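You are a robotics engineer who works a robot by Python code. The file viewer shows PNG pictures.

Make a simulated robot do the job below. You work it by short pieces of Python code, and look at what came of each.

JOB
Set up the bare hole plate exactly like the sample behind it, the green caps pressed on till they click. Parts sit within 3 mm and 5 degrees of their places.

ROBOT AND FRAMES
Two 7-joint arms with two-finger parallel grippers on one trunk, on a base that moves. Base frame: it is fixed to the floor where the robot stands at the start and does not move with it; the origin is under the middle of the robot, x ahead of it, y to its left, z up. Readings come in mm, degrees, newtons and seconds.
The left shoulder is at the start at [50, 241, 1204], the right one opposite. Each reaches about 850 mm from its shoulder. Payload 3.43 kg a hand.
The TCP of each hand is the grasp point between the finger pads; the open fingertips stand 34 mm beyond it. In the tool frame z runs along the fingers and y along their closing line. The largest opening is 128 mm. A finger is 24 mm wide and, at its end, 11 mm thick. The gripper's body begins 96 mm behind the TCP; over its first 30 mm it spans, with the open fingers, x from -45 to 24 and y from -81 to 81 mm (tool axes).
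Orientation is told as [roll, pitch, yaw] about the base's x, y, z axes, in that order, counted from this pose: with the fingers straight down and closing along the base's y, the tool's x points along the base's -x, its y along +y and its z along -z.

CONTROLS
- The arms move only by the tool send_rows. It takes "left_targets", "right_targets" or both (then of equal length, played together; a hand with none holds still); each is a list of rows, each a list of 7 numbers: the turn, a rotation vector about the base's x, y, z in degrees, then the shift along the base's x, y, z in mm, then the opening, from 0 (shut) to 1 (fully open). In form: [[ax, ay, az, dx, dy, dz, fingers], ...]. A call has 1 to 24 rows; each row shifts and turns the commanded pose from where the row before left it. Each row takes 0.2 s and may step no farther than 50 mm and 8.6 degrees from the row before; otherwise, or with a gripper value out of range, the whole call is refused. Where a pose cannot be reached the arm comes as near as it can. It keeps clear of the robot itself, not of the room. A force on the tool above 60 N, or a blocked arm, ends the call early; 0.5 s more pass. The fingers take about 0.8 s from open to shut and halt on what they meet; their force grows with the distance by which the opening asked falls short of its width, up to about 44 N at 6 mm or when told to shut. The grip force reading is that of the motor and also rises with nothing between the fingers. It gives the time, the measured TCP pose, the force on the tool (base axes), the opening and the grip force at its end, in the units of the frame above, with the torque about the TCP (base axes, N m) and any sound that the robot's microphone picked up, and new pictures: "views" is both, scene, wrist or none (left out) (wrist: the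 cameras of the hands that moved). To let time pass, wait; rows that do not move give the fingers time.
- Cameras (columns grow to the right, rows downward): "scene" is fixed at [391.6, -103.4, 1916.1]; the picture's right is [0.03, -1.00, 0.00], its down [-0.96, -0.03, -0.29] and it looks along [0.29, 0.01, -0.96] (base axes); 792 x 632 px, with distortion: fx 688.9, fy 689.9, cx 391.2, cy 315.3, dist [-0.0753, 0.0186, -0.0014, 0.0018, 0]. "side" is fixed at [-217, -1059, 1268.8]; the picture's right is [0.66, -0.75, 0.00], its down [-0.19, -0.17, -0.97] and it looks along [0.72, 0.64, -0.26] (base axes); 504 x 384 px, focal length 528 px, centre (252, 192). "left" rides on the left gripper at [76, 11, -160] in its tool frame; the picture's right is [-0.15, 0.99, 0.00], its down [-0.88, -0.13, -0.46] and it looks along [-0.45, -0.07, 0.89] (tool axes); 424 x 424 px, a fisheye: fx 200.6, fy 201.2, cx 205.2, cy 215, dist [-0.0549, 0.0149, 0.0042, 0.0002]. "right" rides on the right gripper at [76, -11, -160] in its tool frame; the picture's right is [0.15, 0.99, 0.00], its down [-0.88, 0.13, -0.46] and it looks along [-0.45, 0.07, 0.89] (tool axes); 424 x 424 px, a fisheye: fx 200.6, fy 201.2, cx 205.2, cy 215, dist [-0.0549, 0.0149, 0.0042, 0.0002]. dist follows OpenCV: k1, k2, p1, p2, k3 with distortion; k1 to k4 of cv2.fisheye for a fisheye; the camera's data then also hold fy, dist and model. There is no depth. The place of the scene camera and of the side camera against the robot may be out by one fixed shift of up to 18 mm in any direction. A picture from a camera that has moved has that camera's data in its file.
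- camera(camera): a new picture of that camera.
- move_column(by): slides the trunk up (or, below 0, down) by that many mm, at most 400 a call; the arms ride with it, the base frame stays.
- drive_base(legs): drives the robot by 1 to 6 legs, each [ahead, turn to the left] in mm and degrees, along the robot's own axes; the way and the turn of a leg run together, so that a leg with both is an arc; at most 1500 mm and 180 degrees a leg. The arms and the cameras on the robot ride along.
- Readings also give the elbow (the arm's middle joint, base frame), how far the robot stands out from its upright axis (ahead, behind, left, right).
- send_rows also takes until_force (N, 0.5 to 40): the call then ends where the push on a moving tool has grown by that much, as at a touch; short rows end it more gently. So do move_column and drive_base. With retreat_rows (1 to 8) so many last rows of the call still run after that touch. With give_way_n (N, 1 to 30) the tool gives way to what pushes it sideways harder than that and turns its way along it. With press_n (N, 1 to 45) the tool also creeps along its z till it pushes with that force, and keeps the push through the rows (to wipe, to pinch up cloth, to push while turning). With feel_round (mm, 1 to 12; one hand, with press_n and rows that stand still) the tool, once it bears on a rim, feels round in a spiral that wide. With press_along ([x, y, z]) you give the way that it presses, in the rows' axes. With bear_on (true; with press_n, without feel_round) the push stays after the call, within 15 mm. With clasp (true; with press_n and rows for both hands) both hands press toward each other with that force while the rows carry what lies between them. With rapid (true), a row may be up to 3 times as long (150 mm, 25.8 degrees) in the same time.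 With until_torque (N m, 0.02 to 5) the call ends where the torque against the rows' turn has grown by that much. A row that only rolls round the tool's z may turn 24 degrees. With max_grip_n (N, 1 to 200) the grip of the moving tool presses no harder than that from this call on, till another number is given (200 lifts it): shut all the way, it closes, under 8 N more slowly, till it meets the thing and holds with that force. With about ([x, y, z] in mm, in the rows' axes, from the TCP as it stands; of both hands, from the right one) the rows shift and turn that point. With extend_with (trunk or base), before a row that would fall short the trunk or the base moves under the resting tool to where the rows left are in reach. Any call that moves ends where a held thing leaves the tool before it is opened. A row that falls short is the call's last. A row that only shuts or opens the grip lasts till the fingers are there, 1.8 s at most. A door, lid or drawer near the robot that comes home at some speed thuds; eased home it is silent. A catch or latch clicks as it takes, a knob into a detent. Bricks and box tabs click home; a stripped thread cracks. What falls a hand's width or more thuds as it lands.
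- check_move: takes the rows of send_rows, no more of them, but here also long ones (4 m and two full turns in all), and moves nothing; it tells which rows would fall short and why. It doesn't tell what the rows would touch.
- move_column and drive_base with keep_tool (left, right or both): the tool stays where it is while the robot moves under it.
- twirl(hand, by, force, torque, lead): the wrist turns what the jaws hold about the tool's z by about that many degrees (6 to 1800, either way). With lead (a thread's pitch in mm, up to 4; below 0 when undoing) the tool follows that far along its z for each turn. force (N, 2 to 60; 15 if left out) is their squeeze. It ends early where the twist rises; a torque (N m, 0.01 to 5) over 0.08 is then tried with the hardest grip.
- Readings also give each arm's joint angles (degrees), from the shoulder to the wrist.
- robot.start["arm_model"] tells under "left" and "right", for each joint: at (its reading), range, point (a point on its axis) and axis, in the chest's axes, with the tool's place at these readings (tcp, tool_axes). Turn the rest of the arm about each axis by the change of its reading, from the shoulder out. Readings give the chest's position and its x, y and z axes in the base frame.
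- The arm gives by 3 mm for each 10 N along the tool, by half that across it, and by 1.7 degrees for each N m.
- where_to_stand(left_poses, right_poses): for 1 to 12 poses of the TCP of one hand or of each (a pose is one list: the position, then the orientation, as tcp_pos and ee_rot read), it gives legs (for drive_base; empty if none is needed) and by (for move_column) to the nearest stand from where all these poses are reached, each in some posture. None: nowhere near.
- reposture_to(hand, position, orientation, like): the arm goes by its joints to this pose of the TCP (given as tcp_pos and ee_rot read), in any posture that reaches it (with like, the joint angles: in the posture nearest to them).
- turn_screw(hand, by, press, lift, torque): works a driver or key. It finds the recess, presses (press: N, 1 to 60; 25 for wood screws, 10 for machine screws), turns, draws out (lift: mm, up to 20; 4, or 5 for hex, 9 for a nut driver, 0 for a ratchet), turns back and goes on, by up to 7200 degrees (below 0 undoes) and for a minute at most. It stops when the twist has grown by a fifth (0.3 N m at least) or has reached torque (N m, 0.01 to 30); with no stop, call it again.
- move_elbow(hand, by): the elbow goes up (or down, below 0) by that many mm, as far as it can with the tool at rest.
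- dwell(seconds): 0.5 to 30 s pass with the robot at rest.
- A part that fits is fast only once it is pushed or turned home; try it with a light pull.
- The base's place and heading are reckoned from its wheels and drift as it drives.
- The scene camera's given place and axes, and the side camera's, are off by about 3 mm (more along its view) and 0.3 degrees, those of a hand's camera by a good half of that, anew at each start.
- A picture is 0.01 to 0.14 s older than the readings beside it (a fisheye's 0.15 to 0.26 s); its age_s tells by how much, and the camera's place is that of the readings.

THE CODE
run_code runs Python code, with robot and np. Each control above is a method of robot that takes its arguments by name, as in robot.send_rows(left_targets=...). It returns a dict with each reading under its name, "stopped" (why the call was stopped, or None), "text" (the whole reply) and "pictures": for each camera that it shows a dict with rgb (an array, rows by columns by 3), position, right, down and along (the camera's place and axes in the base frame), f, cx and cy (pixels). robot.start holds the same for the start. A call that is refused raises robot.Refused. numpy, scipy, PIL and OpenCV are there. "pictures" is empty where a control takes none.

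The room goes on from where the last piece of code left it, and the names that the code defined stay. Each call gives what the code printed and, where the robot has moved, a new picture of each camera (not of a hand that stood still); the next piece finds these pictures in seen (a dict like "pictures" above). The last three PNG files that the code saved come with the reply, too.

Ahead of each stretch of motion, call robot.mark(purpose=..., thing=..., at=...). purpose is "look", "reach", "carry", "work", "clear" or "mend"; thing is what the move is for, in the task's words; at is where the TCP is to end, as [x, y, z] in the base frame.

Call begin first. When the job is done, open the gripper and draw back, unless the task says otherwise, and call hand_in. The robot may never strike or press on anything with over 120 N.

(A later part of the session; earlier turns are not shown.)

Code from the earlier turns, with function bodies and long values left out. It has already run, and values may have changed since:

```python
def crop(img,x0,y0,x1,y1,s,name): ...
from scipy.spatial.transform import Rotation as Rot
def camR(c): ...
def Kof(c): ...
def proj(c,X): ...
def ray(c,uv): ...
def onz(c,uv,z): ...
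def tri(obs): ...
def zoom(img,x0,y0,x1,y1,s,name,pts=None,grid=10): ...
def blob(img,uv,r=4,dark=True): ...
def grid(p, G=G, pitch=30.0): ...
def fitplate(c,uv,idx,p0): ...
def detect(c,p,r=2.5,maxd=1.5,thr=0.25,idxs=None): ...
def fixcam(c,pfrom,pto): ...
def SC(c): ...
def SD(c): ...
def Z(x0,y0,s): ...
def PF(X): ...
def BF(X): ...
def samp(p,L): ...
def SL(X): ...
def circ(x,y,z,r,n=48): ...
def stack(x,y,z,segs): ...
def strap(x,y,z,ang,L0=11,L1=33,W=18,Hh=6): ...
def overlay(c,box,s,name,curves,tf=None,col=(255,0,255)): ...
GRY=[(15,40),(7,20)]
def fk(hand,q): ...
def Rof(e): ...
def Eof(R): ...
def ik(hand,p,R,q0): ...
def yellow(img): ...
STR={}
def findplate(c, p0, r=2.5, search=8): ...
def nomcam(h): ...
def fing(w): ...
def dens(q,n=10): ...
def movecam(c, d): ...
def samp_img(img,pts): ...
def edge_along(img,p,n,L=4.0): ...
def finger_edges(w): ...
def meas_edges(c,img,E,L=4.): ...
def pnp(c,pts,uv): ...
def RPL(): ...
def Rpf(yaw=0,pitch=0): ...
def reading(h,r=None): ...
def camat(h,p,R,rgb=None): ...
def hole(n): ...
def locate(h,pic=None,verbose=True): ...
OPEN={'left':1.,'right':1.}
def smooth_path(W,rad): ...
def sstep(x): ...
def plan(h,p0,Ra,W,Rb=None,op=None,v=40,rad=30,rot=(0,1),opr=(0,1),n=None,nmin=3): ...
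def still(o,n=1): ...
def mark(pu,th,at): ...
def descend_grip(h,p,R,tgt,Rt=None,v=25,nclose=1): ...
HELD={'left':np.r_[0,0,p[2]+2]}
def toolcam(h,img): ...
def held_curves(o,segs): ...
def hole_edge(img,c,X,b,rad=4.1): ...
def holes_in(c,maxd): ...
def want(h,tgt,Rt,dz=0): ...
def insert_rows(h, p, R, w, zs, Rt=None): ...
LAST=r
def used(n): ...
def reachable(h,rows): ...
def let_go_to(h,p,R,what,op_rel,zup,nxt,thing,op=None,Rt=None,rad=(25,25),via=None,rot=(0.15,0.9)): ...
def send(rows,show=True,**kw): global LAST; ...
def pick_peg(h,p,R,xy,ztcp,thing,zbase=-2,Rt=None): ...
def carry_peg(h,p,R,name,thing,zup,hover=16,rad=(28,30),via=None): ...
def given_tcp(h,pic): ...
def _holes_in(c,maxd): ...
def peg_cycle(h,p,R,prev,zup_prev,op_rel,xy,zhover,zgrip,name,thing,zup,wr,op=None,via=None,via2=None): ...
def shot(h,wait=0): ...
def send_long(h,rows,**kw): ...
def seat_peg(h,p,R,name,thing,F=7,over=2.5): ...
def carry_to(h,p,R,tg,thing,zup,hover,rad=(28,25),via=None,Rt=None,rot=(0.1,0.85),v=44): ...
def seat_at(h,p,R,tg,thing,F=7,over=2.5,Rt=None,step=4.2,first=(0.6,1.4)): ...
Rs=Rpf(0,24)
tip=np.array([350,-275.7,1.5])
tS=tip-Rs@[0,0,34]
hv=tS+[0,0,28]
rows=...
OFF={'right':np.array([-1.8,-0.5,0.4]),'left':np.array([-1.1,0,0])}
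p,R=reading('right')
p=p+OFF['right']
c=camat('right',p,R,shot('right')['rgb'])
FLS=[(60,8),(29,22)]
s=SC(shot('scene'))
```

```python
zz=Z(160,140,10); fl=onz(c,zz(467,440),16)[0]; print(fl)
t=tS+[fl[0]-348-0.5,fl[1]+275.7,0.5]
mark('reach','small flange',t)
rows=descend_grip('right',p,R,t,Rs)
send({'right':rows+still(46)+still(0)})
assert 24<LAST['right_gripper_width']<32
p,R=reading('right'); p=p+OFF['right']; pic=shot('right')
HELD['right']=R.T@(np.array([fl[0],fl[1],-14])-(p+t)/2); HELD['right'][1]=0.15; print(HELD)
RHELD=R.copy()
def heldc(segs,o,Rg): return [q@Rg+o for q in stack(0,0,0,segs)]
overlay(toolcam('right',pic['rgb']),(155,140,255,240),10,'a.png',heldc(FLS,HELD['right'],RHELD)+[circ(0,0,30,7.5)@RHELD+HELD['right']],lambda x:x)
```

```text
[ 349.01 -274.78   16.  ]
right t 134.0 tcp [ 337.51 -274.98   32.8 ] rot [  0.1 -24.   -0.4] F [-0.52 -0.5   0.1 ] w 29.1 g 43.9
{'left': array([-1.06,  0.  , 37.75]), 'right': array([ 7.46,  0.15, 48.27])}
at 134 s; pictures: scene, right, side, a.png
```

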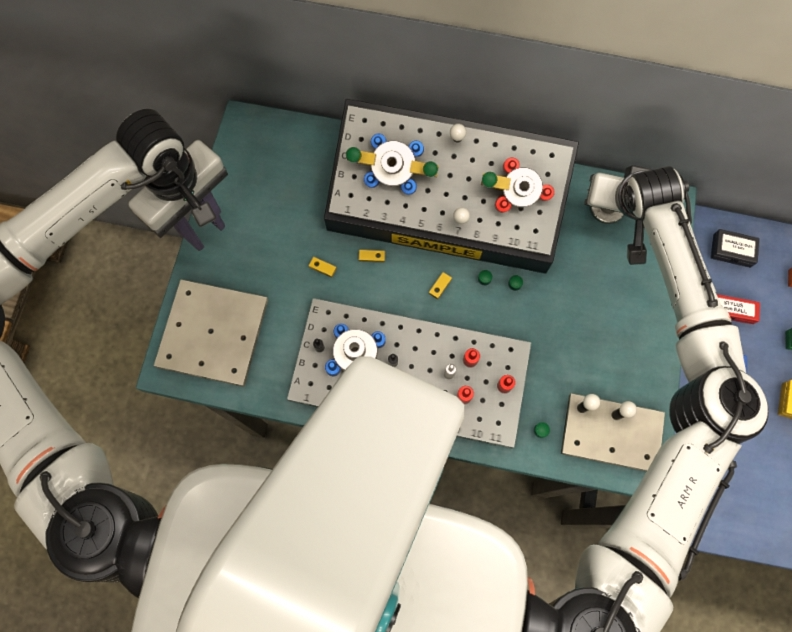

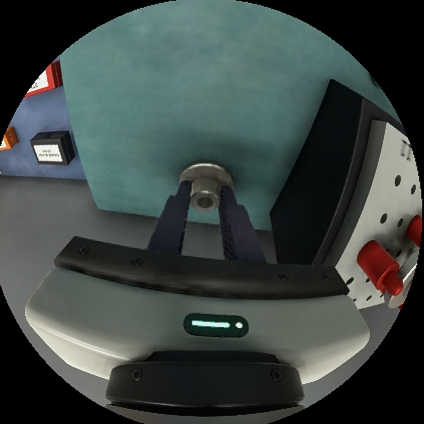

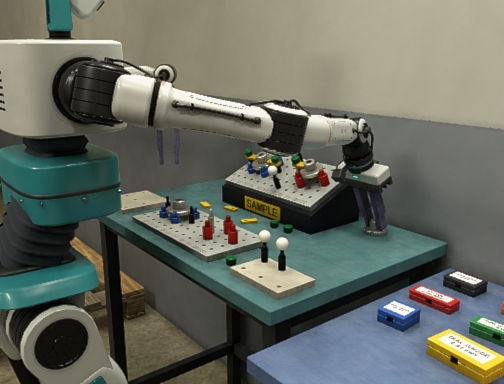

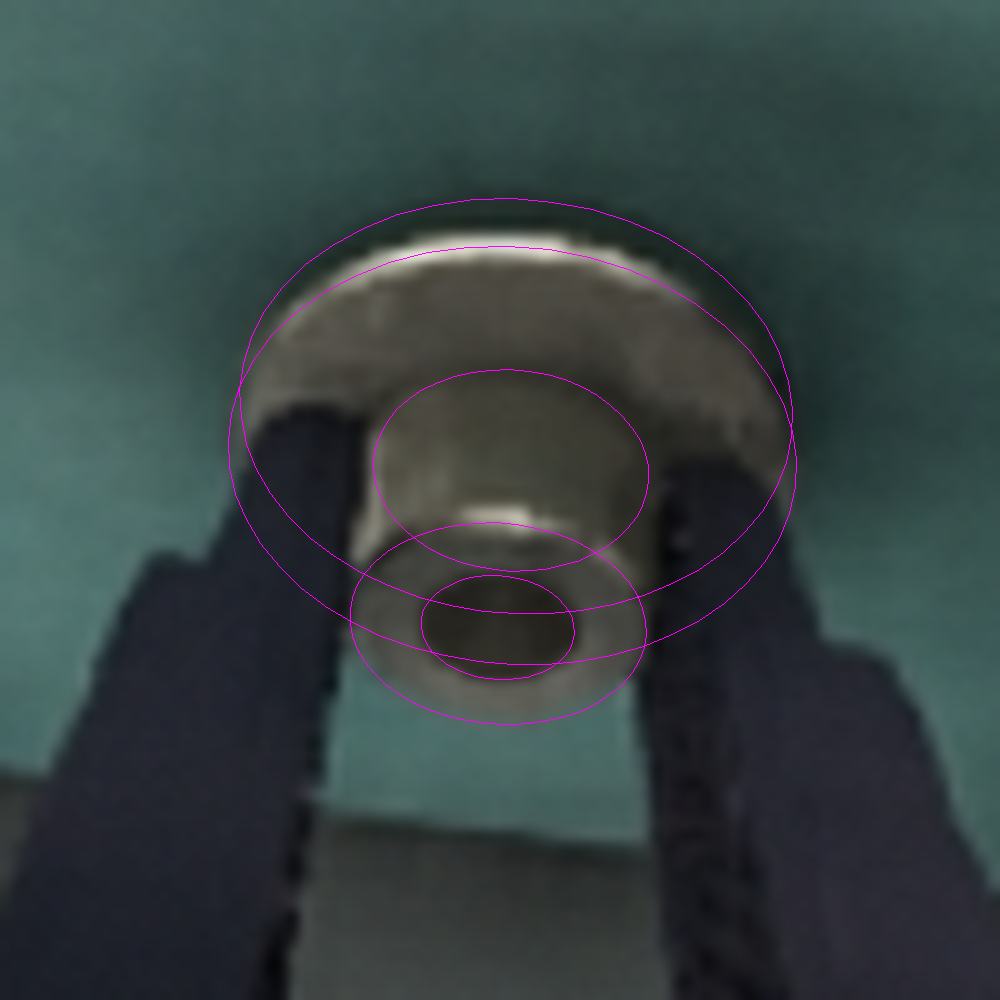

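```python
HELD['right']=HELD['right']+RHELD.T@np.array([-0.6,0,-0.6])
tg=np.array([0,-112.5,31.])
p,R,c=carry_to('right',p,R,tg,'small flange',106,20,rad=(45,22),via=[[150,-276,106]],Rt=RHELD)
o=p+R@HELD['right']
overlay(toolcam('right',c['rgb']),(145,130,265,250),9,'a.png',heldc(FLS,HELD['right'],RHELD)+[circ(0,0,30,7.5)@RHELD+HELD['right']],lambda x:x)
s=SD(shot('side')); overlay(s,(190,190,250,250),14,'b.png',stack(*o,FLS))
s=SC(shot('scene')); overlay(s,(440,330,540,430),9,'c.png',stack(*o,FLS))
```

```text
right t 137.9 tcp [  -8.94 -111.29   98.2 ] rot [  0.1 -24.   -0.4] F [ 0.71  0.03 -3.2 ] w 29.1 g 44.2
right vision tcp [ -11.96 -111.22   97.88] rot [  0.06 -23.92  -0.33] | minus reading [-3.02  0.07 -0.32 -0.04  0.08  0.06] holes 24 rms 0.07
base of part [ 0.19  1.4  19.13]
at 138 s; pictures: scene, right, side, a.png, b.png, c.png
```

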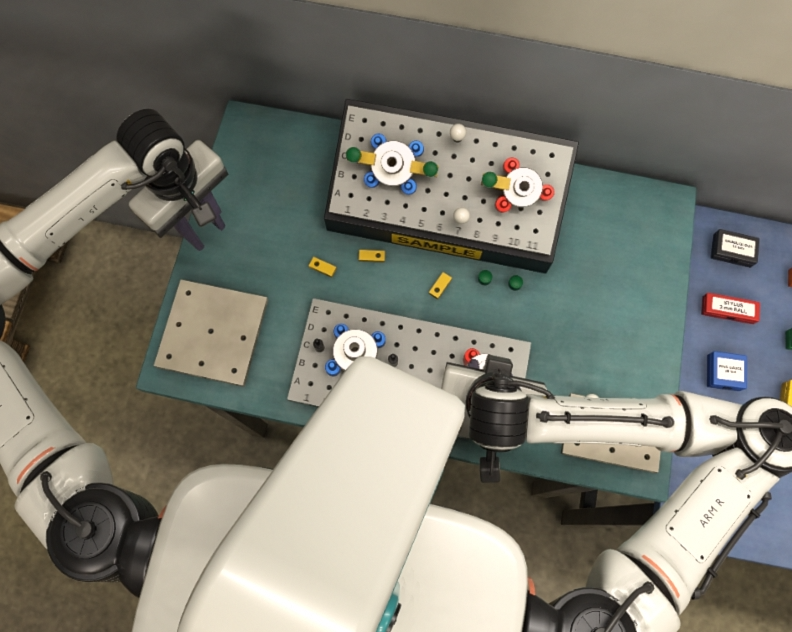

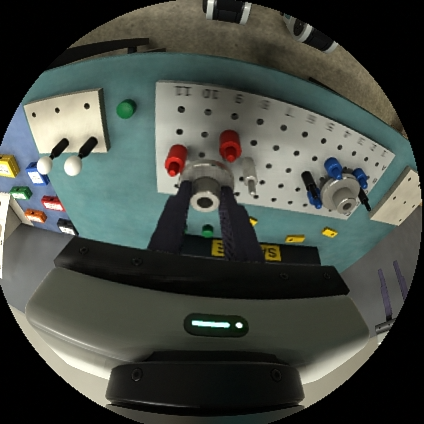

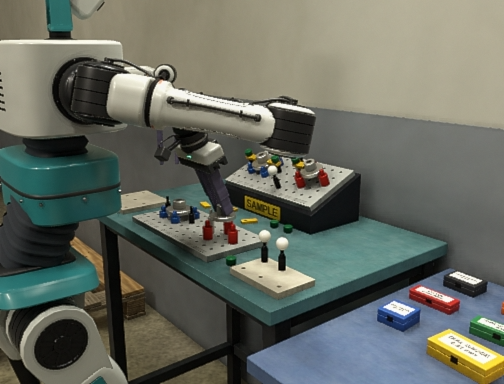

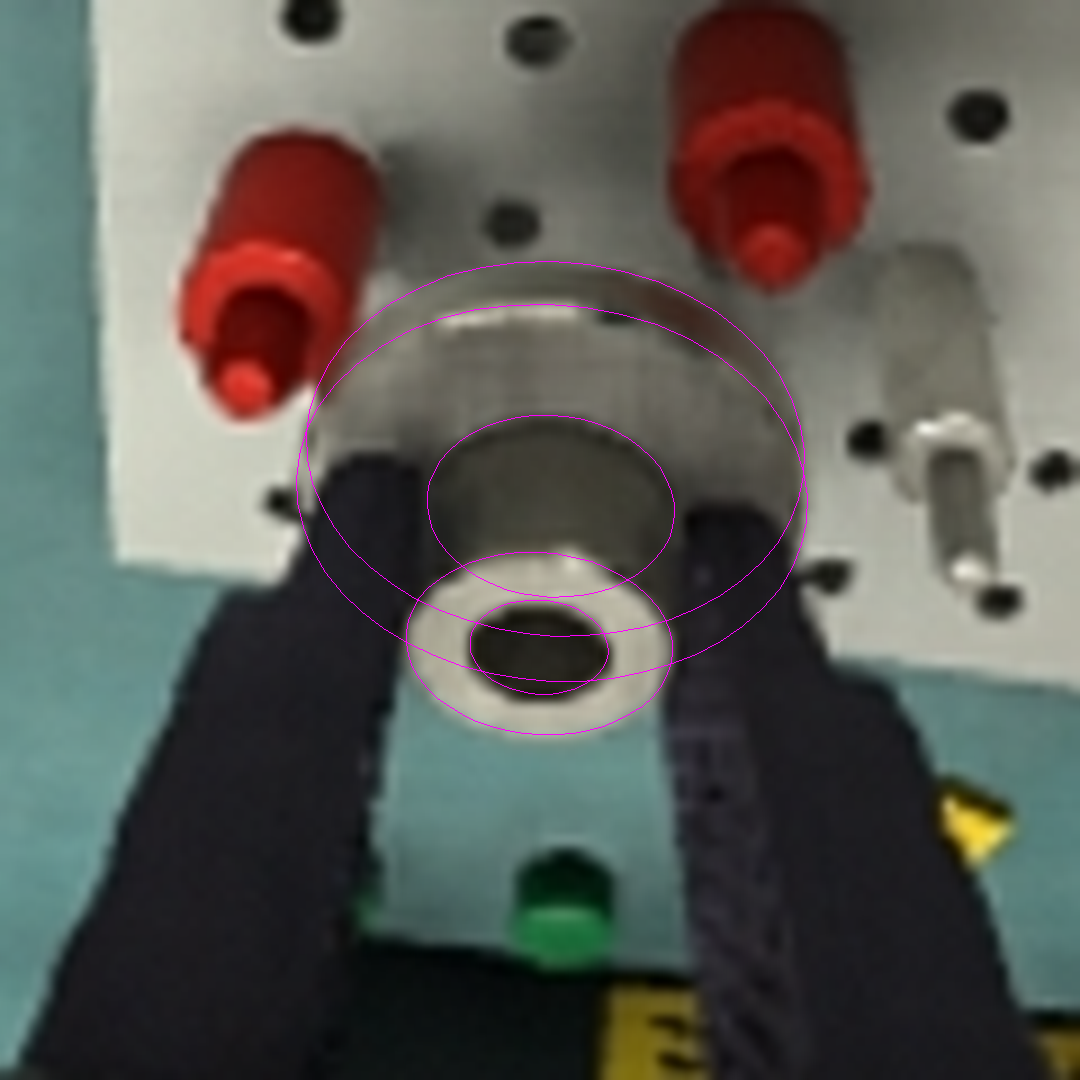

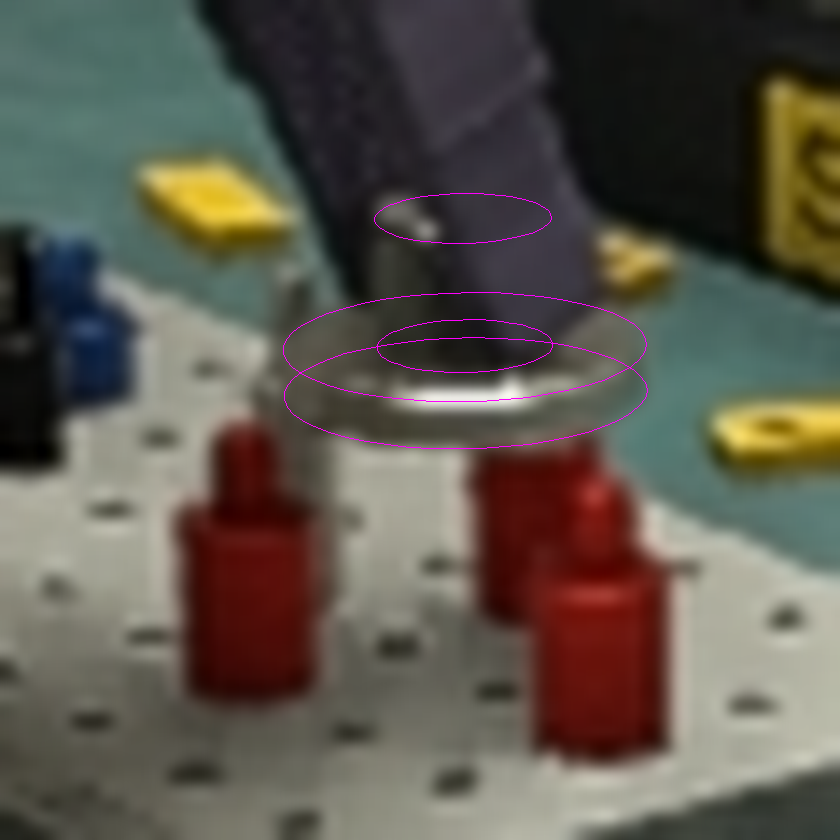

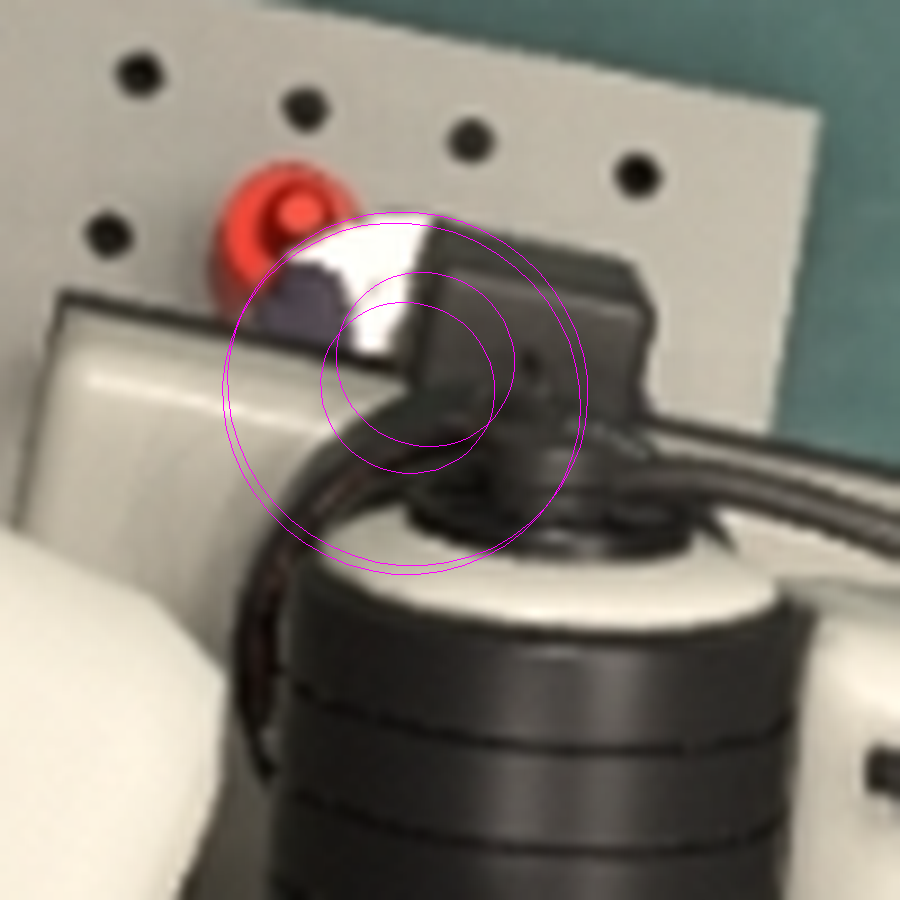

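```python
HELD['right']=HELD['right']+RHELD.T@np.array([0.3,0,0])
p,R,c,b=seat_at('right',p,R,[0,-112.5,31],'small flange',F=8,over=4,Rt=RHELD)
s=SD(shot('side')); overlay(s,(190,190,250,250),14,'b.png',stack(0,-112.5,31,FLS))
```

```text
right t 140.3 tcp [  -8.99 -113.84   79.1 ] rot [  0.1 -24.   -0.4] F [ 0.68 -0.38 -1.7 ] w 29.1 g 43.6
    {'stopped': "stopped in row 9 (right hand): the force on the tool changed by as much as was asked; the commanded pose now lies on the row's line, as far along as the tool got", 'stopped in row 9 (right hand)': "the force on the tool changed by as much as was asked; the commanded pose now lies on the row's line, as far along as the tool got"}
right vision tcp [ -11.51 -113.89   78.45] rot [  0.08 -23.94  -0.33] | minus reading [-2.52 -0.05 -0.65 -0.01  0.06  0.06] holes 23 rms 0.07
SEATED? base of part [   0.96 -113.75   30.71]
at 140 s; pictures: scene, right, side, b.png
```

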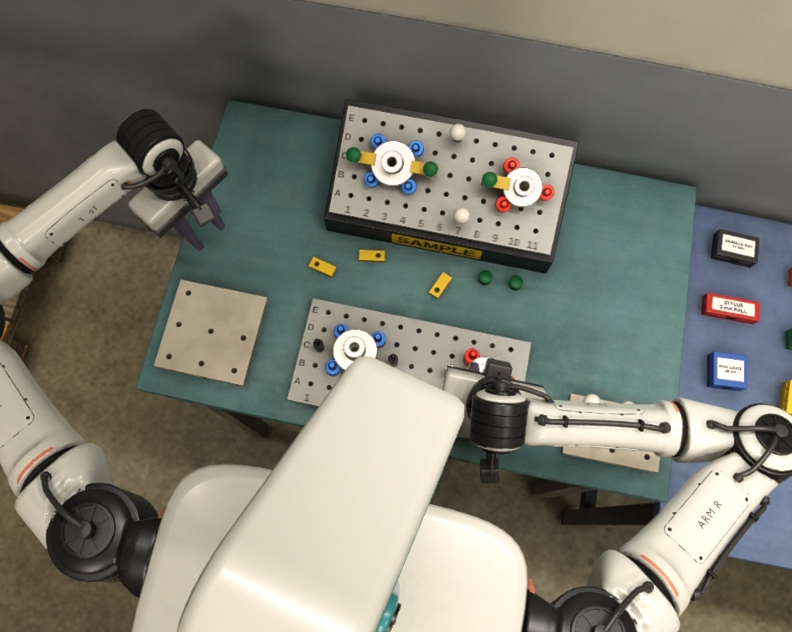

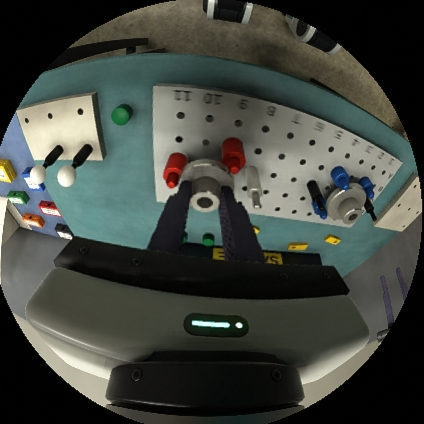

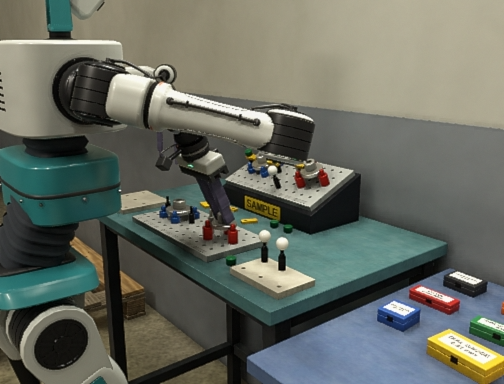

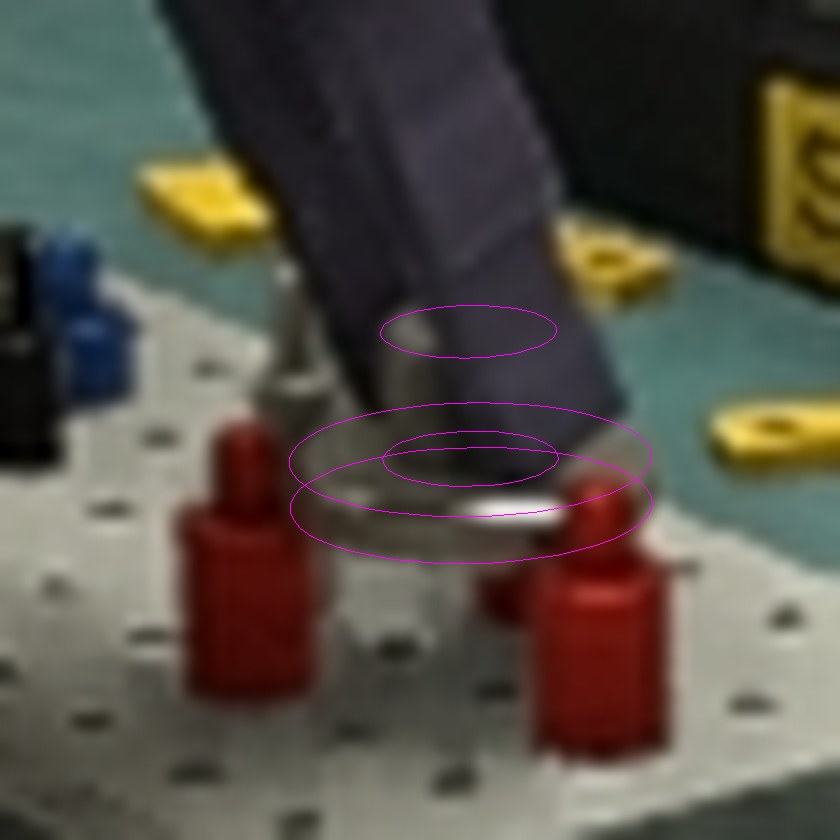

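```python
def strap_grip(k,d=5.):
    h0,a=STR[k]; u=np.array([np.cos(np.radians(a)),np.sin(np.radians(a))]); return h0+d*u,a
g,a=strap_grip('s2')
def longrows(p,R,seq,o=0.3):
    rows=[]; M=RPL()
    for q,Rq in seq:
        rows.append([float(x) for x in list(M@np.degrees(Rot.from_matrix(Rq@R.T).as_rotvec()))+list(M@(np.array(q)-p))+[o]]); p=np.array(q,float); R=Rq
    return rows
seq=[([p[0],p[1],118],R),([g[0],g[1],100],Rpf(a)),([g[0],g[1],21],Rpf(a)),([g[0],g[1],110],Rpf(a)),([0,-65,110],Rpf(-90)),([0,-65,72],Rpf(-90))]
t=robot.check_move(right_targets=longrows(p,R,seq))['text']; print(t)
```

```text
every row is in reach
at 140 s; pictures: scene, side
```

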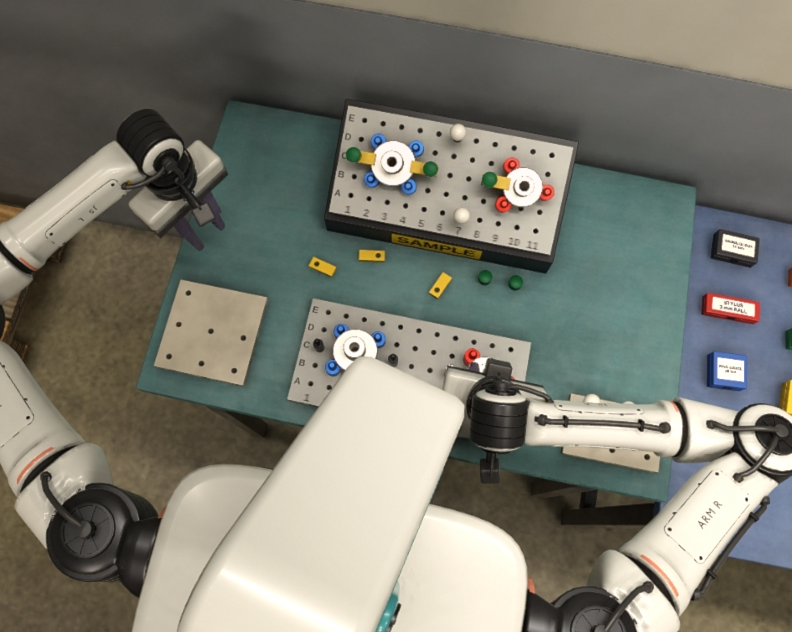

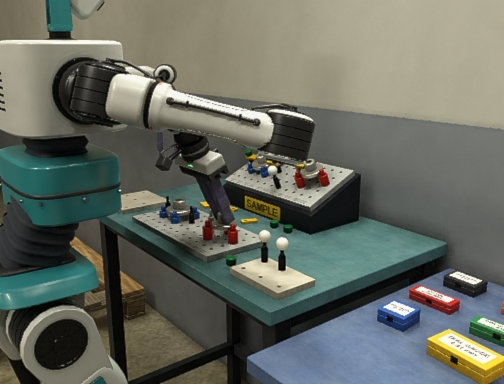

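```python
mark('work','small flange',p+[-1,1.3,0])
send({'right':[[0,0,0]+list(RPL()@np.array([-1.0,1.3,-0.3]))+[0]]+still(0,1)},show=False)
p=p+[-1,1.3,-0.3]
p,R,c=let_go_to('right',p,R,'small flange',37,122,[g[0],g[1],44],'yellow strap',op=34,Rt=Rpf(a),rad=(22,45),rot=(0.25,0.85))
def strapc(x,y,z,a): return [dens(q,4) for q in strap(x,y,z,a,11,32,18,6)]
overlay(c,(165,140,245,220),12,'a.png',strapc(*STR['s2'][0],-14,a),lambda x:x)
s=SC(shot('scene')); overlay(s,(440,330,540,430),9,'c.png',stack(0,-112.5,31,FLS)+[circ(0,-112.5,61,7.5)])
```

```text
right t 144.0 tcp [143.94 -17.44  44.8 ] rot [ -0.1   0.  -22.3] F [-0.05  0.3   0.3 ] w 34.6 g 0.1
right vision tcp [142.04 -17.64  44.66] rot [ -0.07   0.27 -22.12] | minus reading [-1.9  -0.19 -0.14  0.13  0.23  0.18] holes 25 rms 0.05
at 144 s; pictures: scene, right, side, a.png, c.png
```

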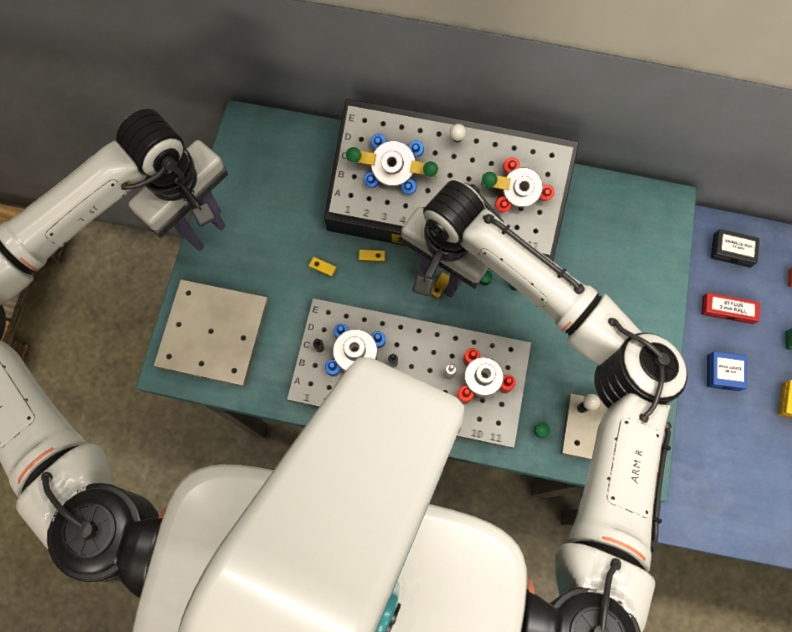

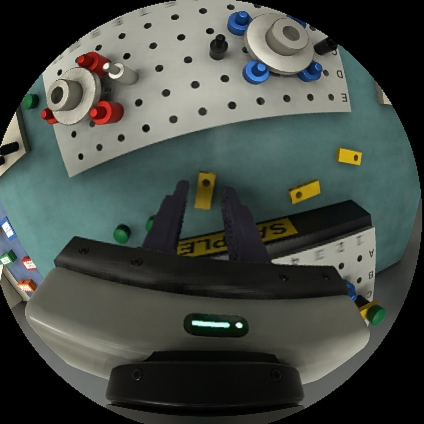

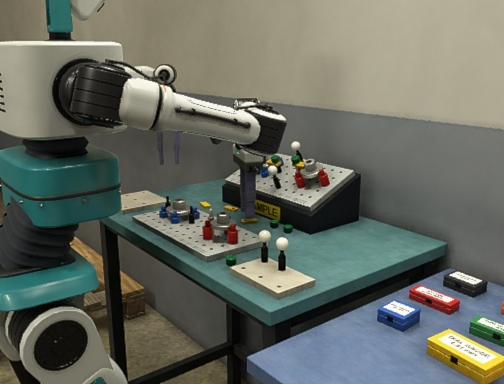

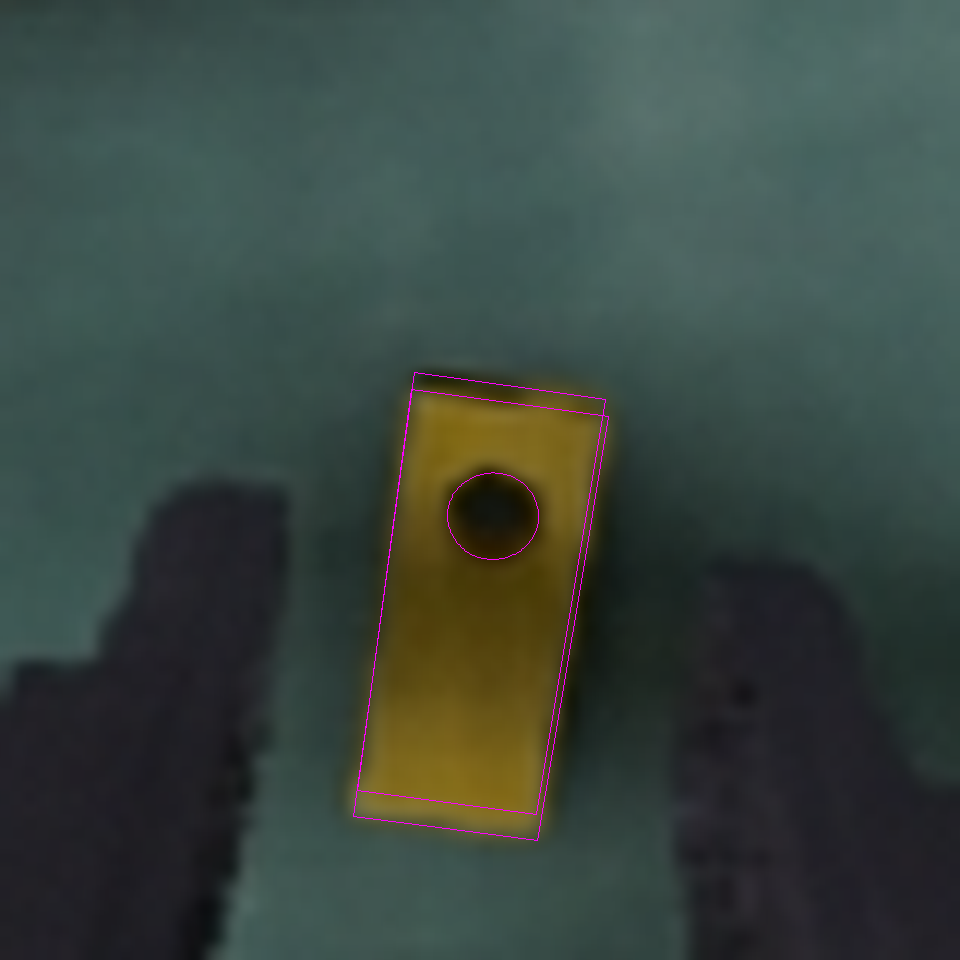

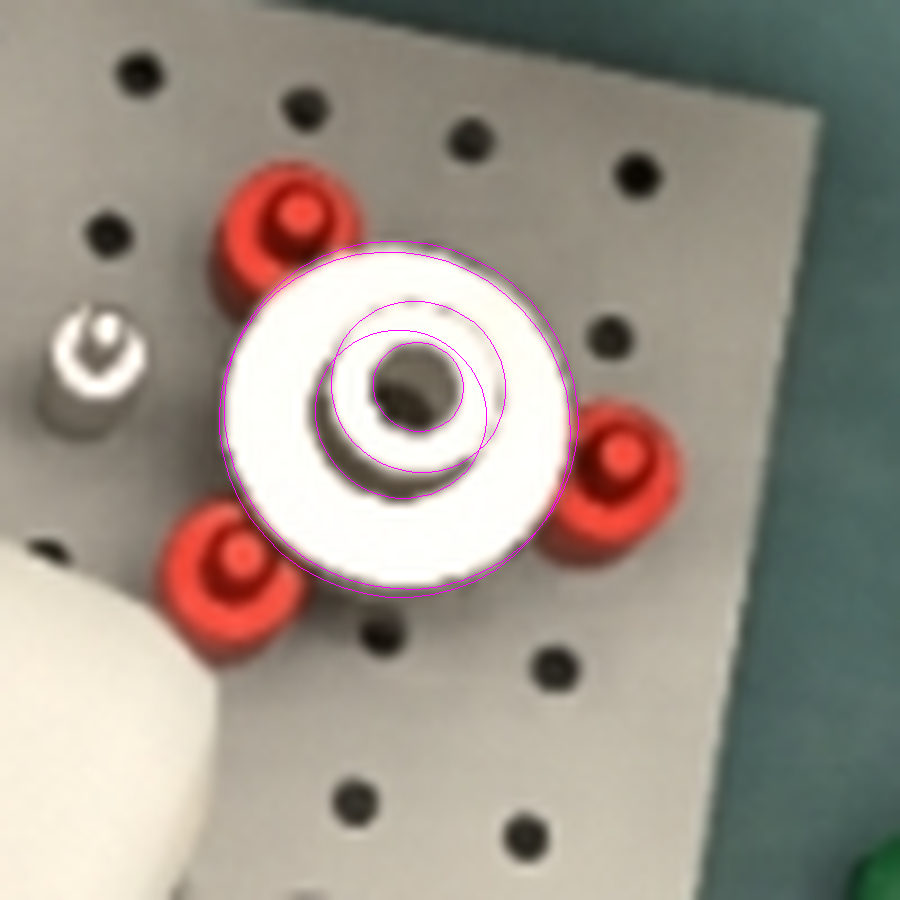

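```python
def pick_strap(h,p,R,g,a,z=20.9):
    t=[g[0],g[1],z]; mark('reach','yellow strap',t); o=OPEN[h]*128
    D=p[2]-z
    rows=insert_rows(h,p,R,np.array(t),list(np.array([.17,.21,.21,.2,.14,.07])*D),Rpf(a))
    send({h:rows},until_force=4)
    send({h:still(0,2)})
    return locate(h)
p,R,c=pick_strap('right',p,R,g,a)
def strap_in_hand(h,img,ztop,x0,sgn):
    # hole centre in the tool frame, from its outline on the strap's top face
    tc=toolcam(h,img); red=np.repeat(img[...,:1],3,2); X=np.array([x0,0,ztop]); b=proj(tc,X)[0]
    for it in range(3): b=hole_edge(red,tc,X,b,4.2)
    return onz(tc,b,ztop)[0]
zt=p[2]+8; Hh=strap_in_hand('right',c['rgb'],zt,5,1); print('hole in tool',Hh,'expected',R.T@(np.r_[STR['s2'][0],-8]-p))
def strap_tool(Hh,sgn): return [np.c_[q[:,0]+Hh[0],q[:,1]+Hh[1],Hh[2]+6-q[:,2]] for q in strapc(0,0,0,180 if sgn>0 else 0)]
overlay(toolcam('right',c['rgb']),(165,155,245,235),12,'a.png',strap_tool(Hh,1),lambda x:x)
```

```text
right t 145.6 tcp [143.58 -16.59  21.1 ] rot [ -0.1  -0.1 -22.3] F [ 0.36  1.39 -0.5 ] w 34.6 g 0.2
right t 146.6 tcp [143.56 -16.5   21.  ] rot [ -0.1  -0.1 -22.3] F [0.3  0.56 0.2 ] w 17.3 g 44.1
right vision tcp [141.66 -16.86  20.13] rot [ -0.04   0.18 -22.12] | minus reading [-1.9  -0.36 -0.87  0.16  0.23  0.18] holes 24 rms 0.04
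hole in tool [ 6.27  0.12 28.13] expected [ 4.85 -0.6  28.15]
at 147 s; pictures: scene, right, side, a.png
```

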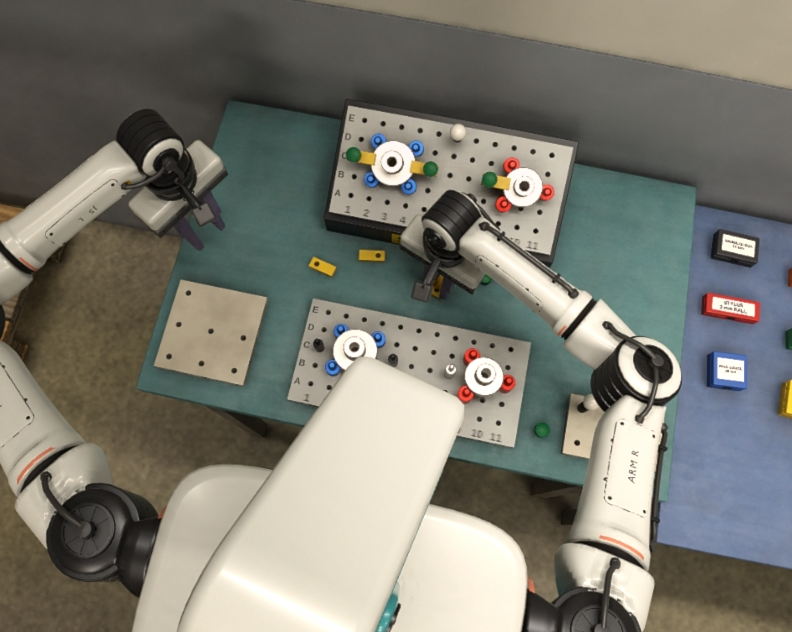

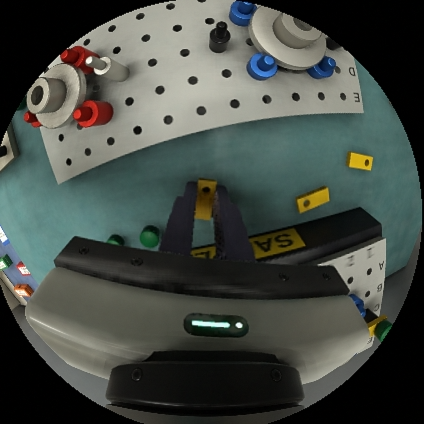

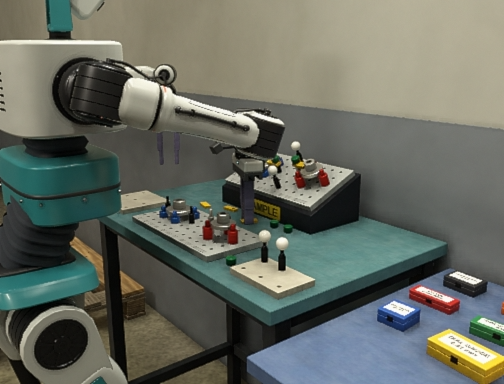

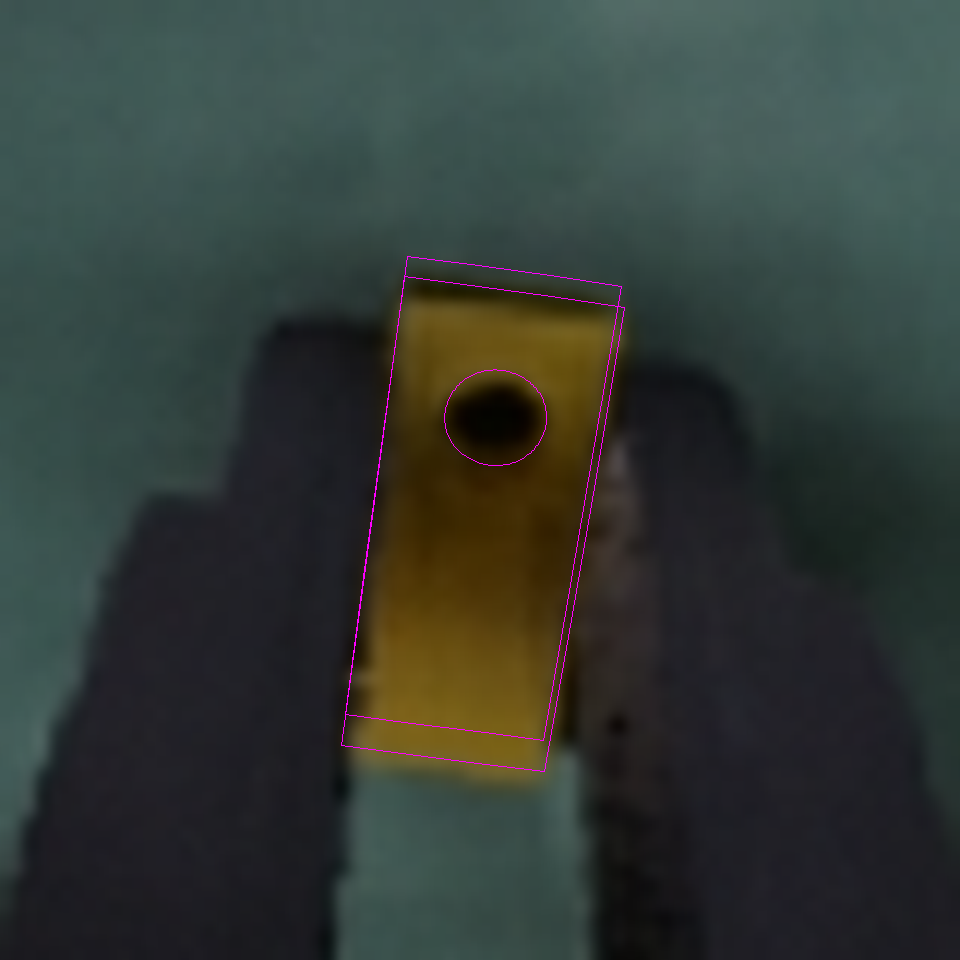

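```python
HELD['right']=np.array([4.9,0.15,34.15])
p,R,c=carry_to('right',p,R,np.array([0,-60,39.5]),'yellow strap',114,25,rad=(45,16),Rt=Rpf(-90),rot=(0.15,0.85),v=36)
print(LAST['right_joint angles'])
tc=toolcam('right',c['rgb'])
pin=[(q-p)@R for q in stack(0,-60,0,GRY)]
overlay(tc,(165,145,245,235),11,'a.png',strap_tool(HELD['right']-[0,0,6],1)+pin,lambda x:x)
s=SD(shot('side')); o=p+R@HELD['right']; overlay(s,(190,190,250,250),14,'b.png',strapc(*o,-90))
```

```text
right t 150.7 tcp [  1.35 -65.01  99.4 ] rot [  0.2  -0.4 -90. ] F [-0.04 -0.31 -1.1 ] w 17.3 g 43.6
right vision tcp [  1.14 -64.09  98.98] rot [  0.04  -0.31 -89.77] | minus reading [-0.21  0.91 -0.42  0.09  0.16  0.23] holes 28 rms 0.08
base of part [ 1.29  0.62 25.3 ]
[61.4, 25.3, -63.8, 117.2, 71.5, -112.7, 172.2]
at 151 s; pictures: scene, right, side, a.png, b.png
```

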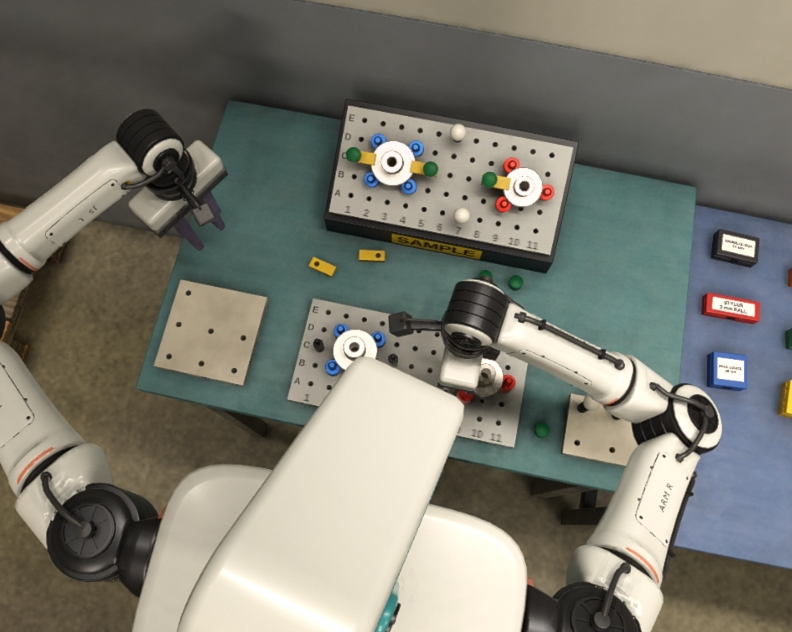

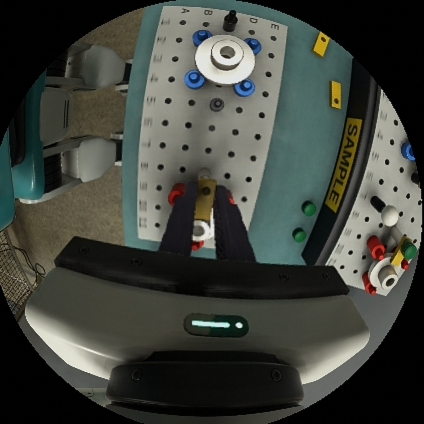

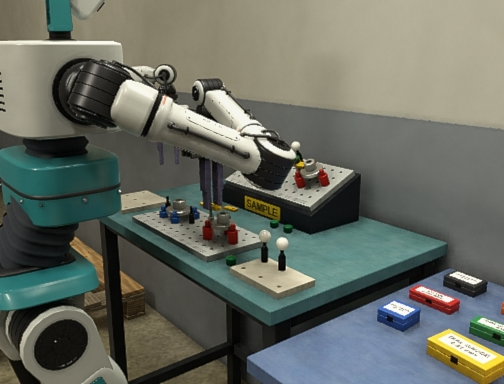

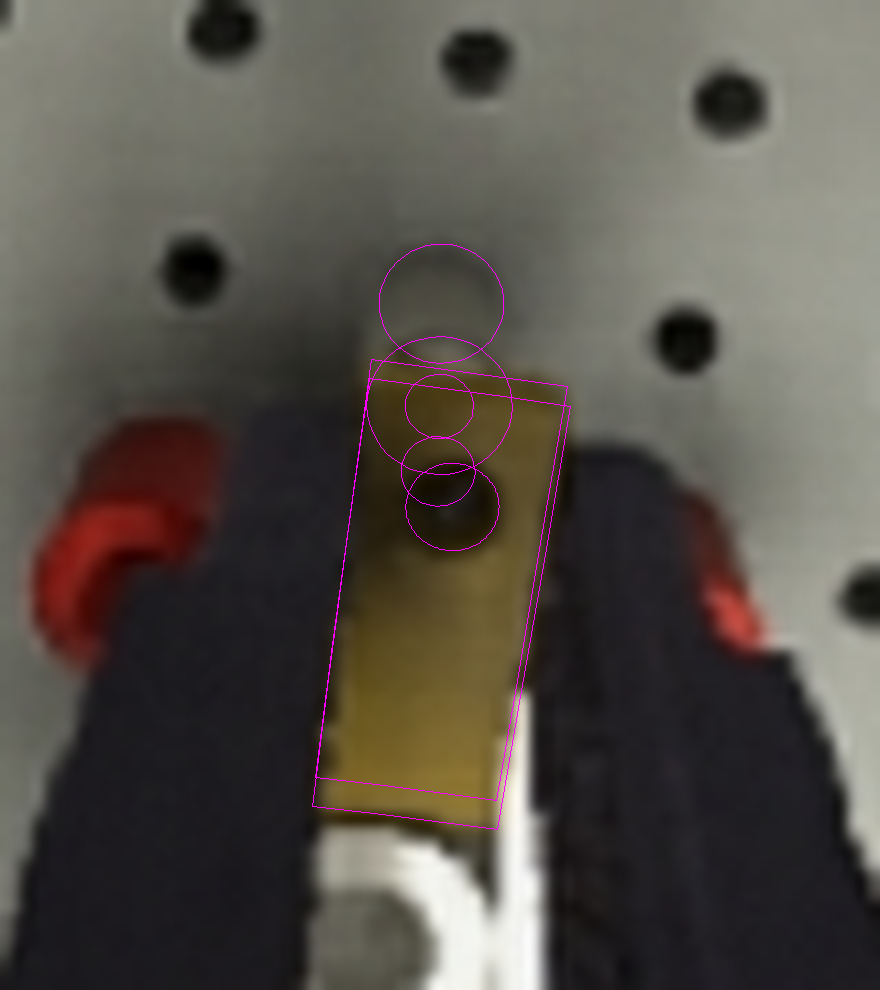

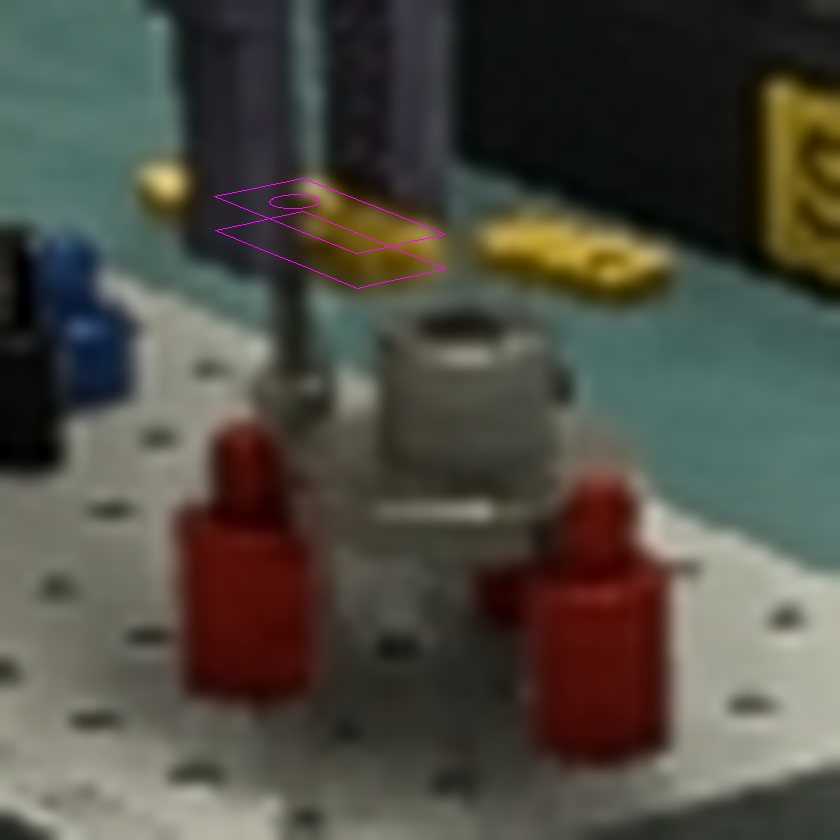

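```python
p,R,c,b=seat_at('right',p,R,[0,-60,39.5],'yellow strap',F=6,over=3,Rt=Rpf(-90),step=4)
print(LAST['right_joint angles'],Eof(R))
tc=toolcam('right',c['rgb']); pin=[(q-p)@R for q in stack(0,-60,0,GRY)]
overlay(tc,(165,145,245,235),11,'a.png',strap_tool(HELD['right']-[0,0,6],1)+pin,lambda x:x)
s=SD(shot('side')); o=p+R@HELD['right']; overlay(s,(190,190,250,250),14,'b.png',strapc(*o,-90))
```

```text
right t 153.2 tcp [ -0.91 -66.03  75.7 ] rot [  0.2  -0.3 -90.4] F [0.36 0.27 1.2 ] w 17.3 g 44.2
    {'stopped': "stopped in row 10 (right hand): the force on the tool changed by as much as was asked; the commanded pose now lies on the row's line, as far along as the tool got", 'stopped in row 10 (right hand)': "the force on the tool changed by as much as was asked; the commanded pose now lies on the row's line, as far along as the tool got"}
right vision tcp [ -0.87 -65.51  76.68] rot [ -0.03  -0.16 -90.23] | minus reading [0.04 0.51 0.98 0.14 0.23 0.17] holes 27 rms 0.08
SEATED? base of part [ -0.72 -60.71  42.51]
[60.8, 27.0, -67.6, 117.3, 69.6, -108.5, 172.3] [ -0.03  -0.16 -90.23]
at 153 s; pictures: scene, right, side, a.png, b.png
```

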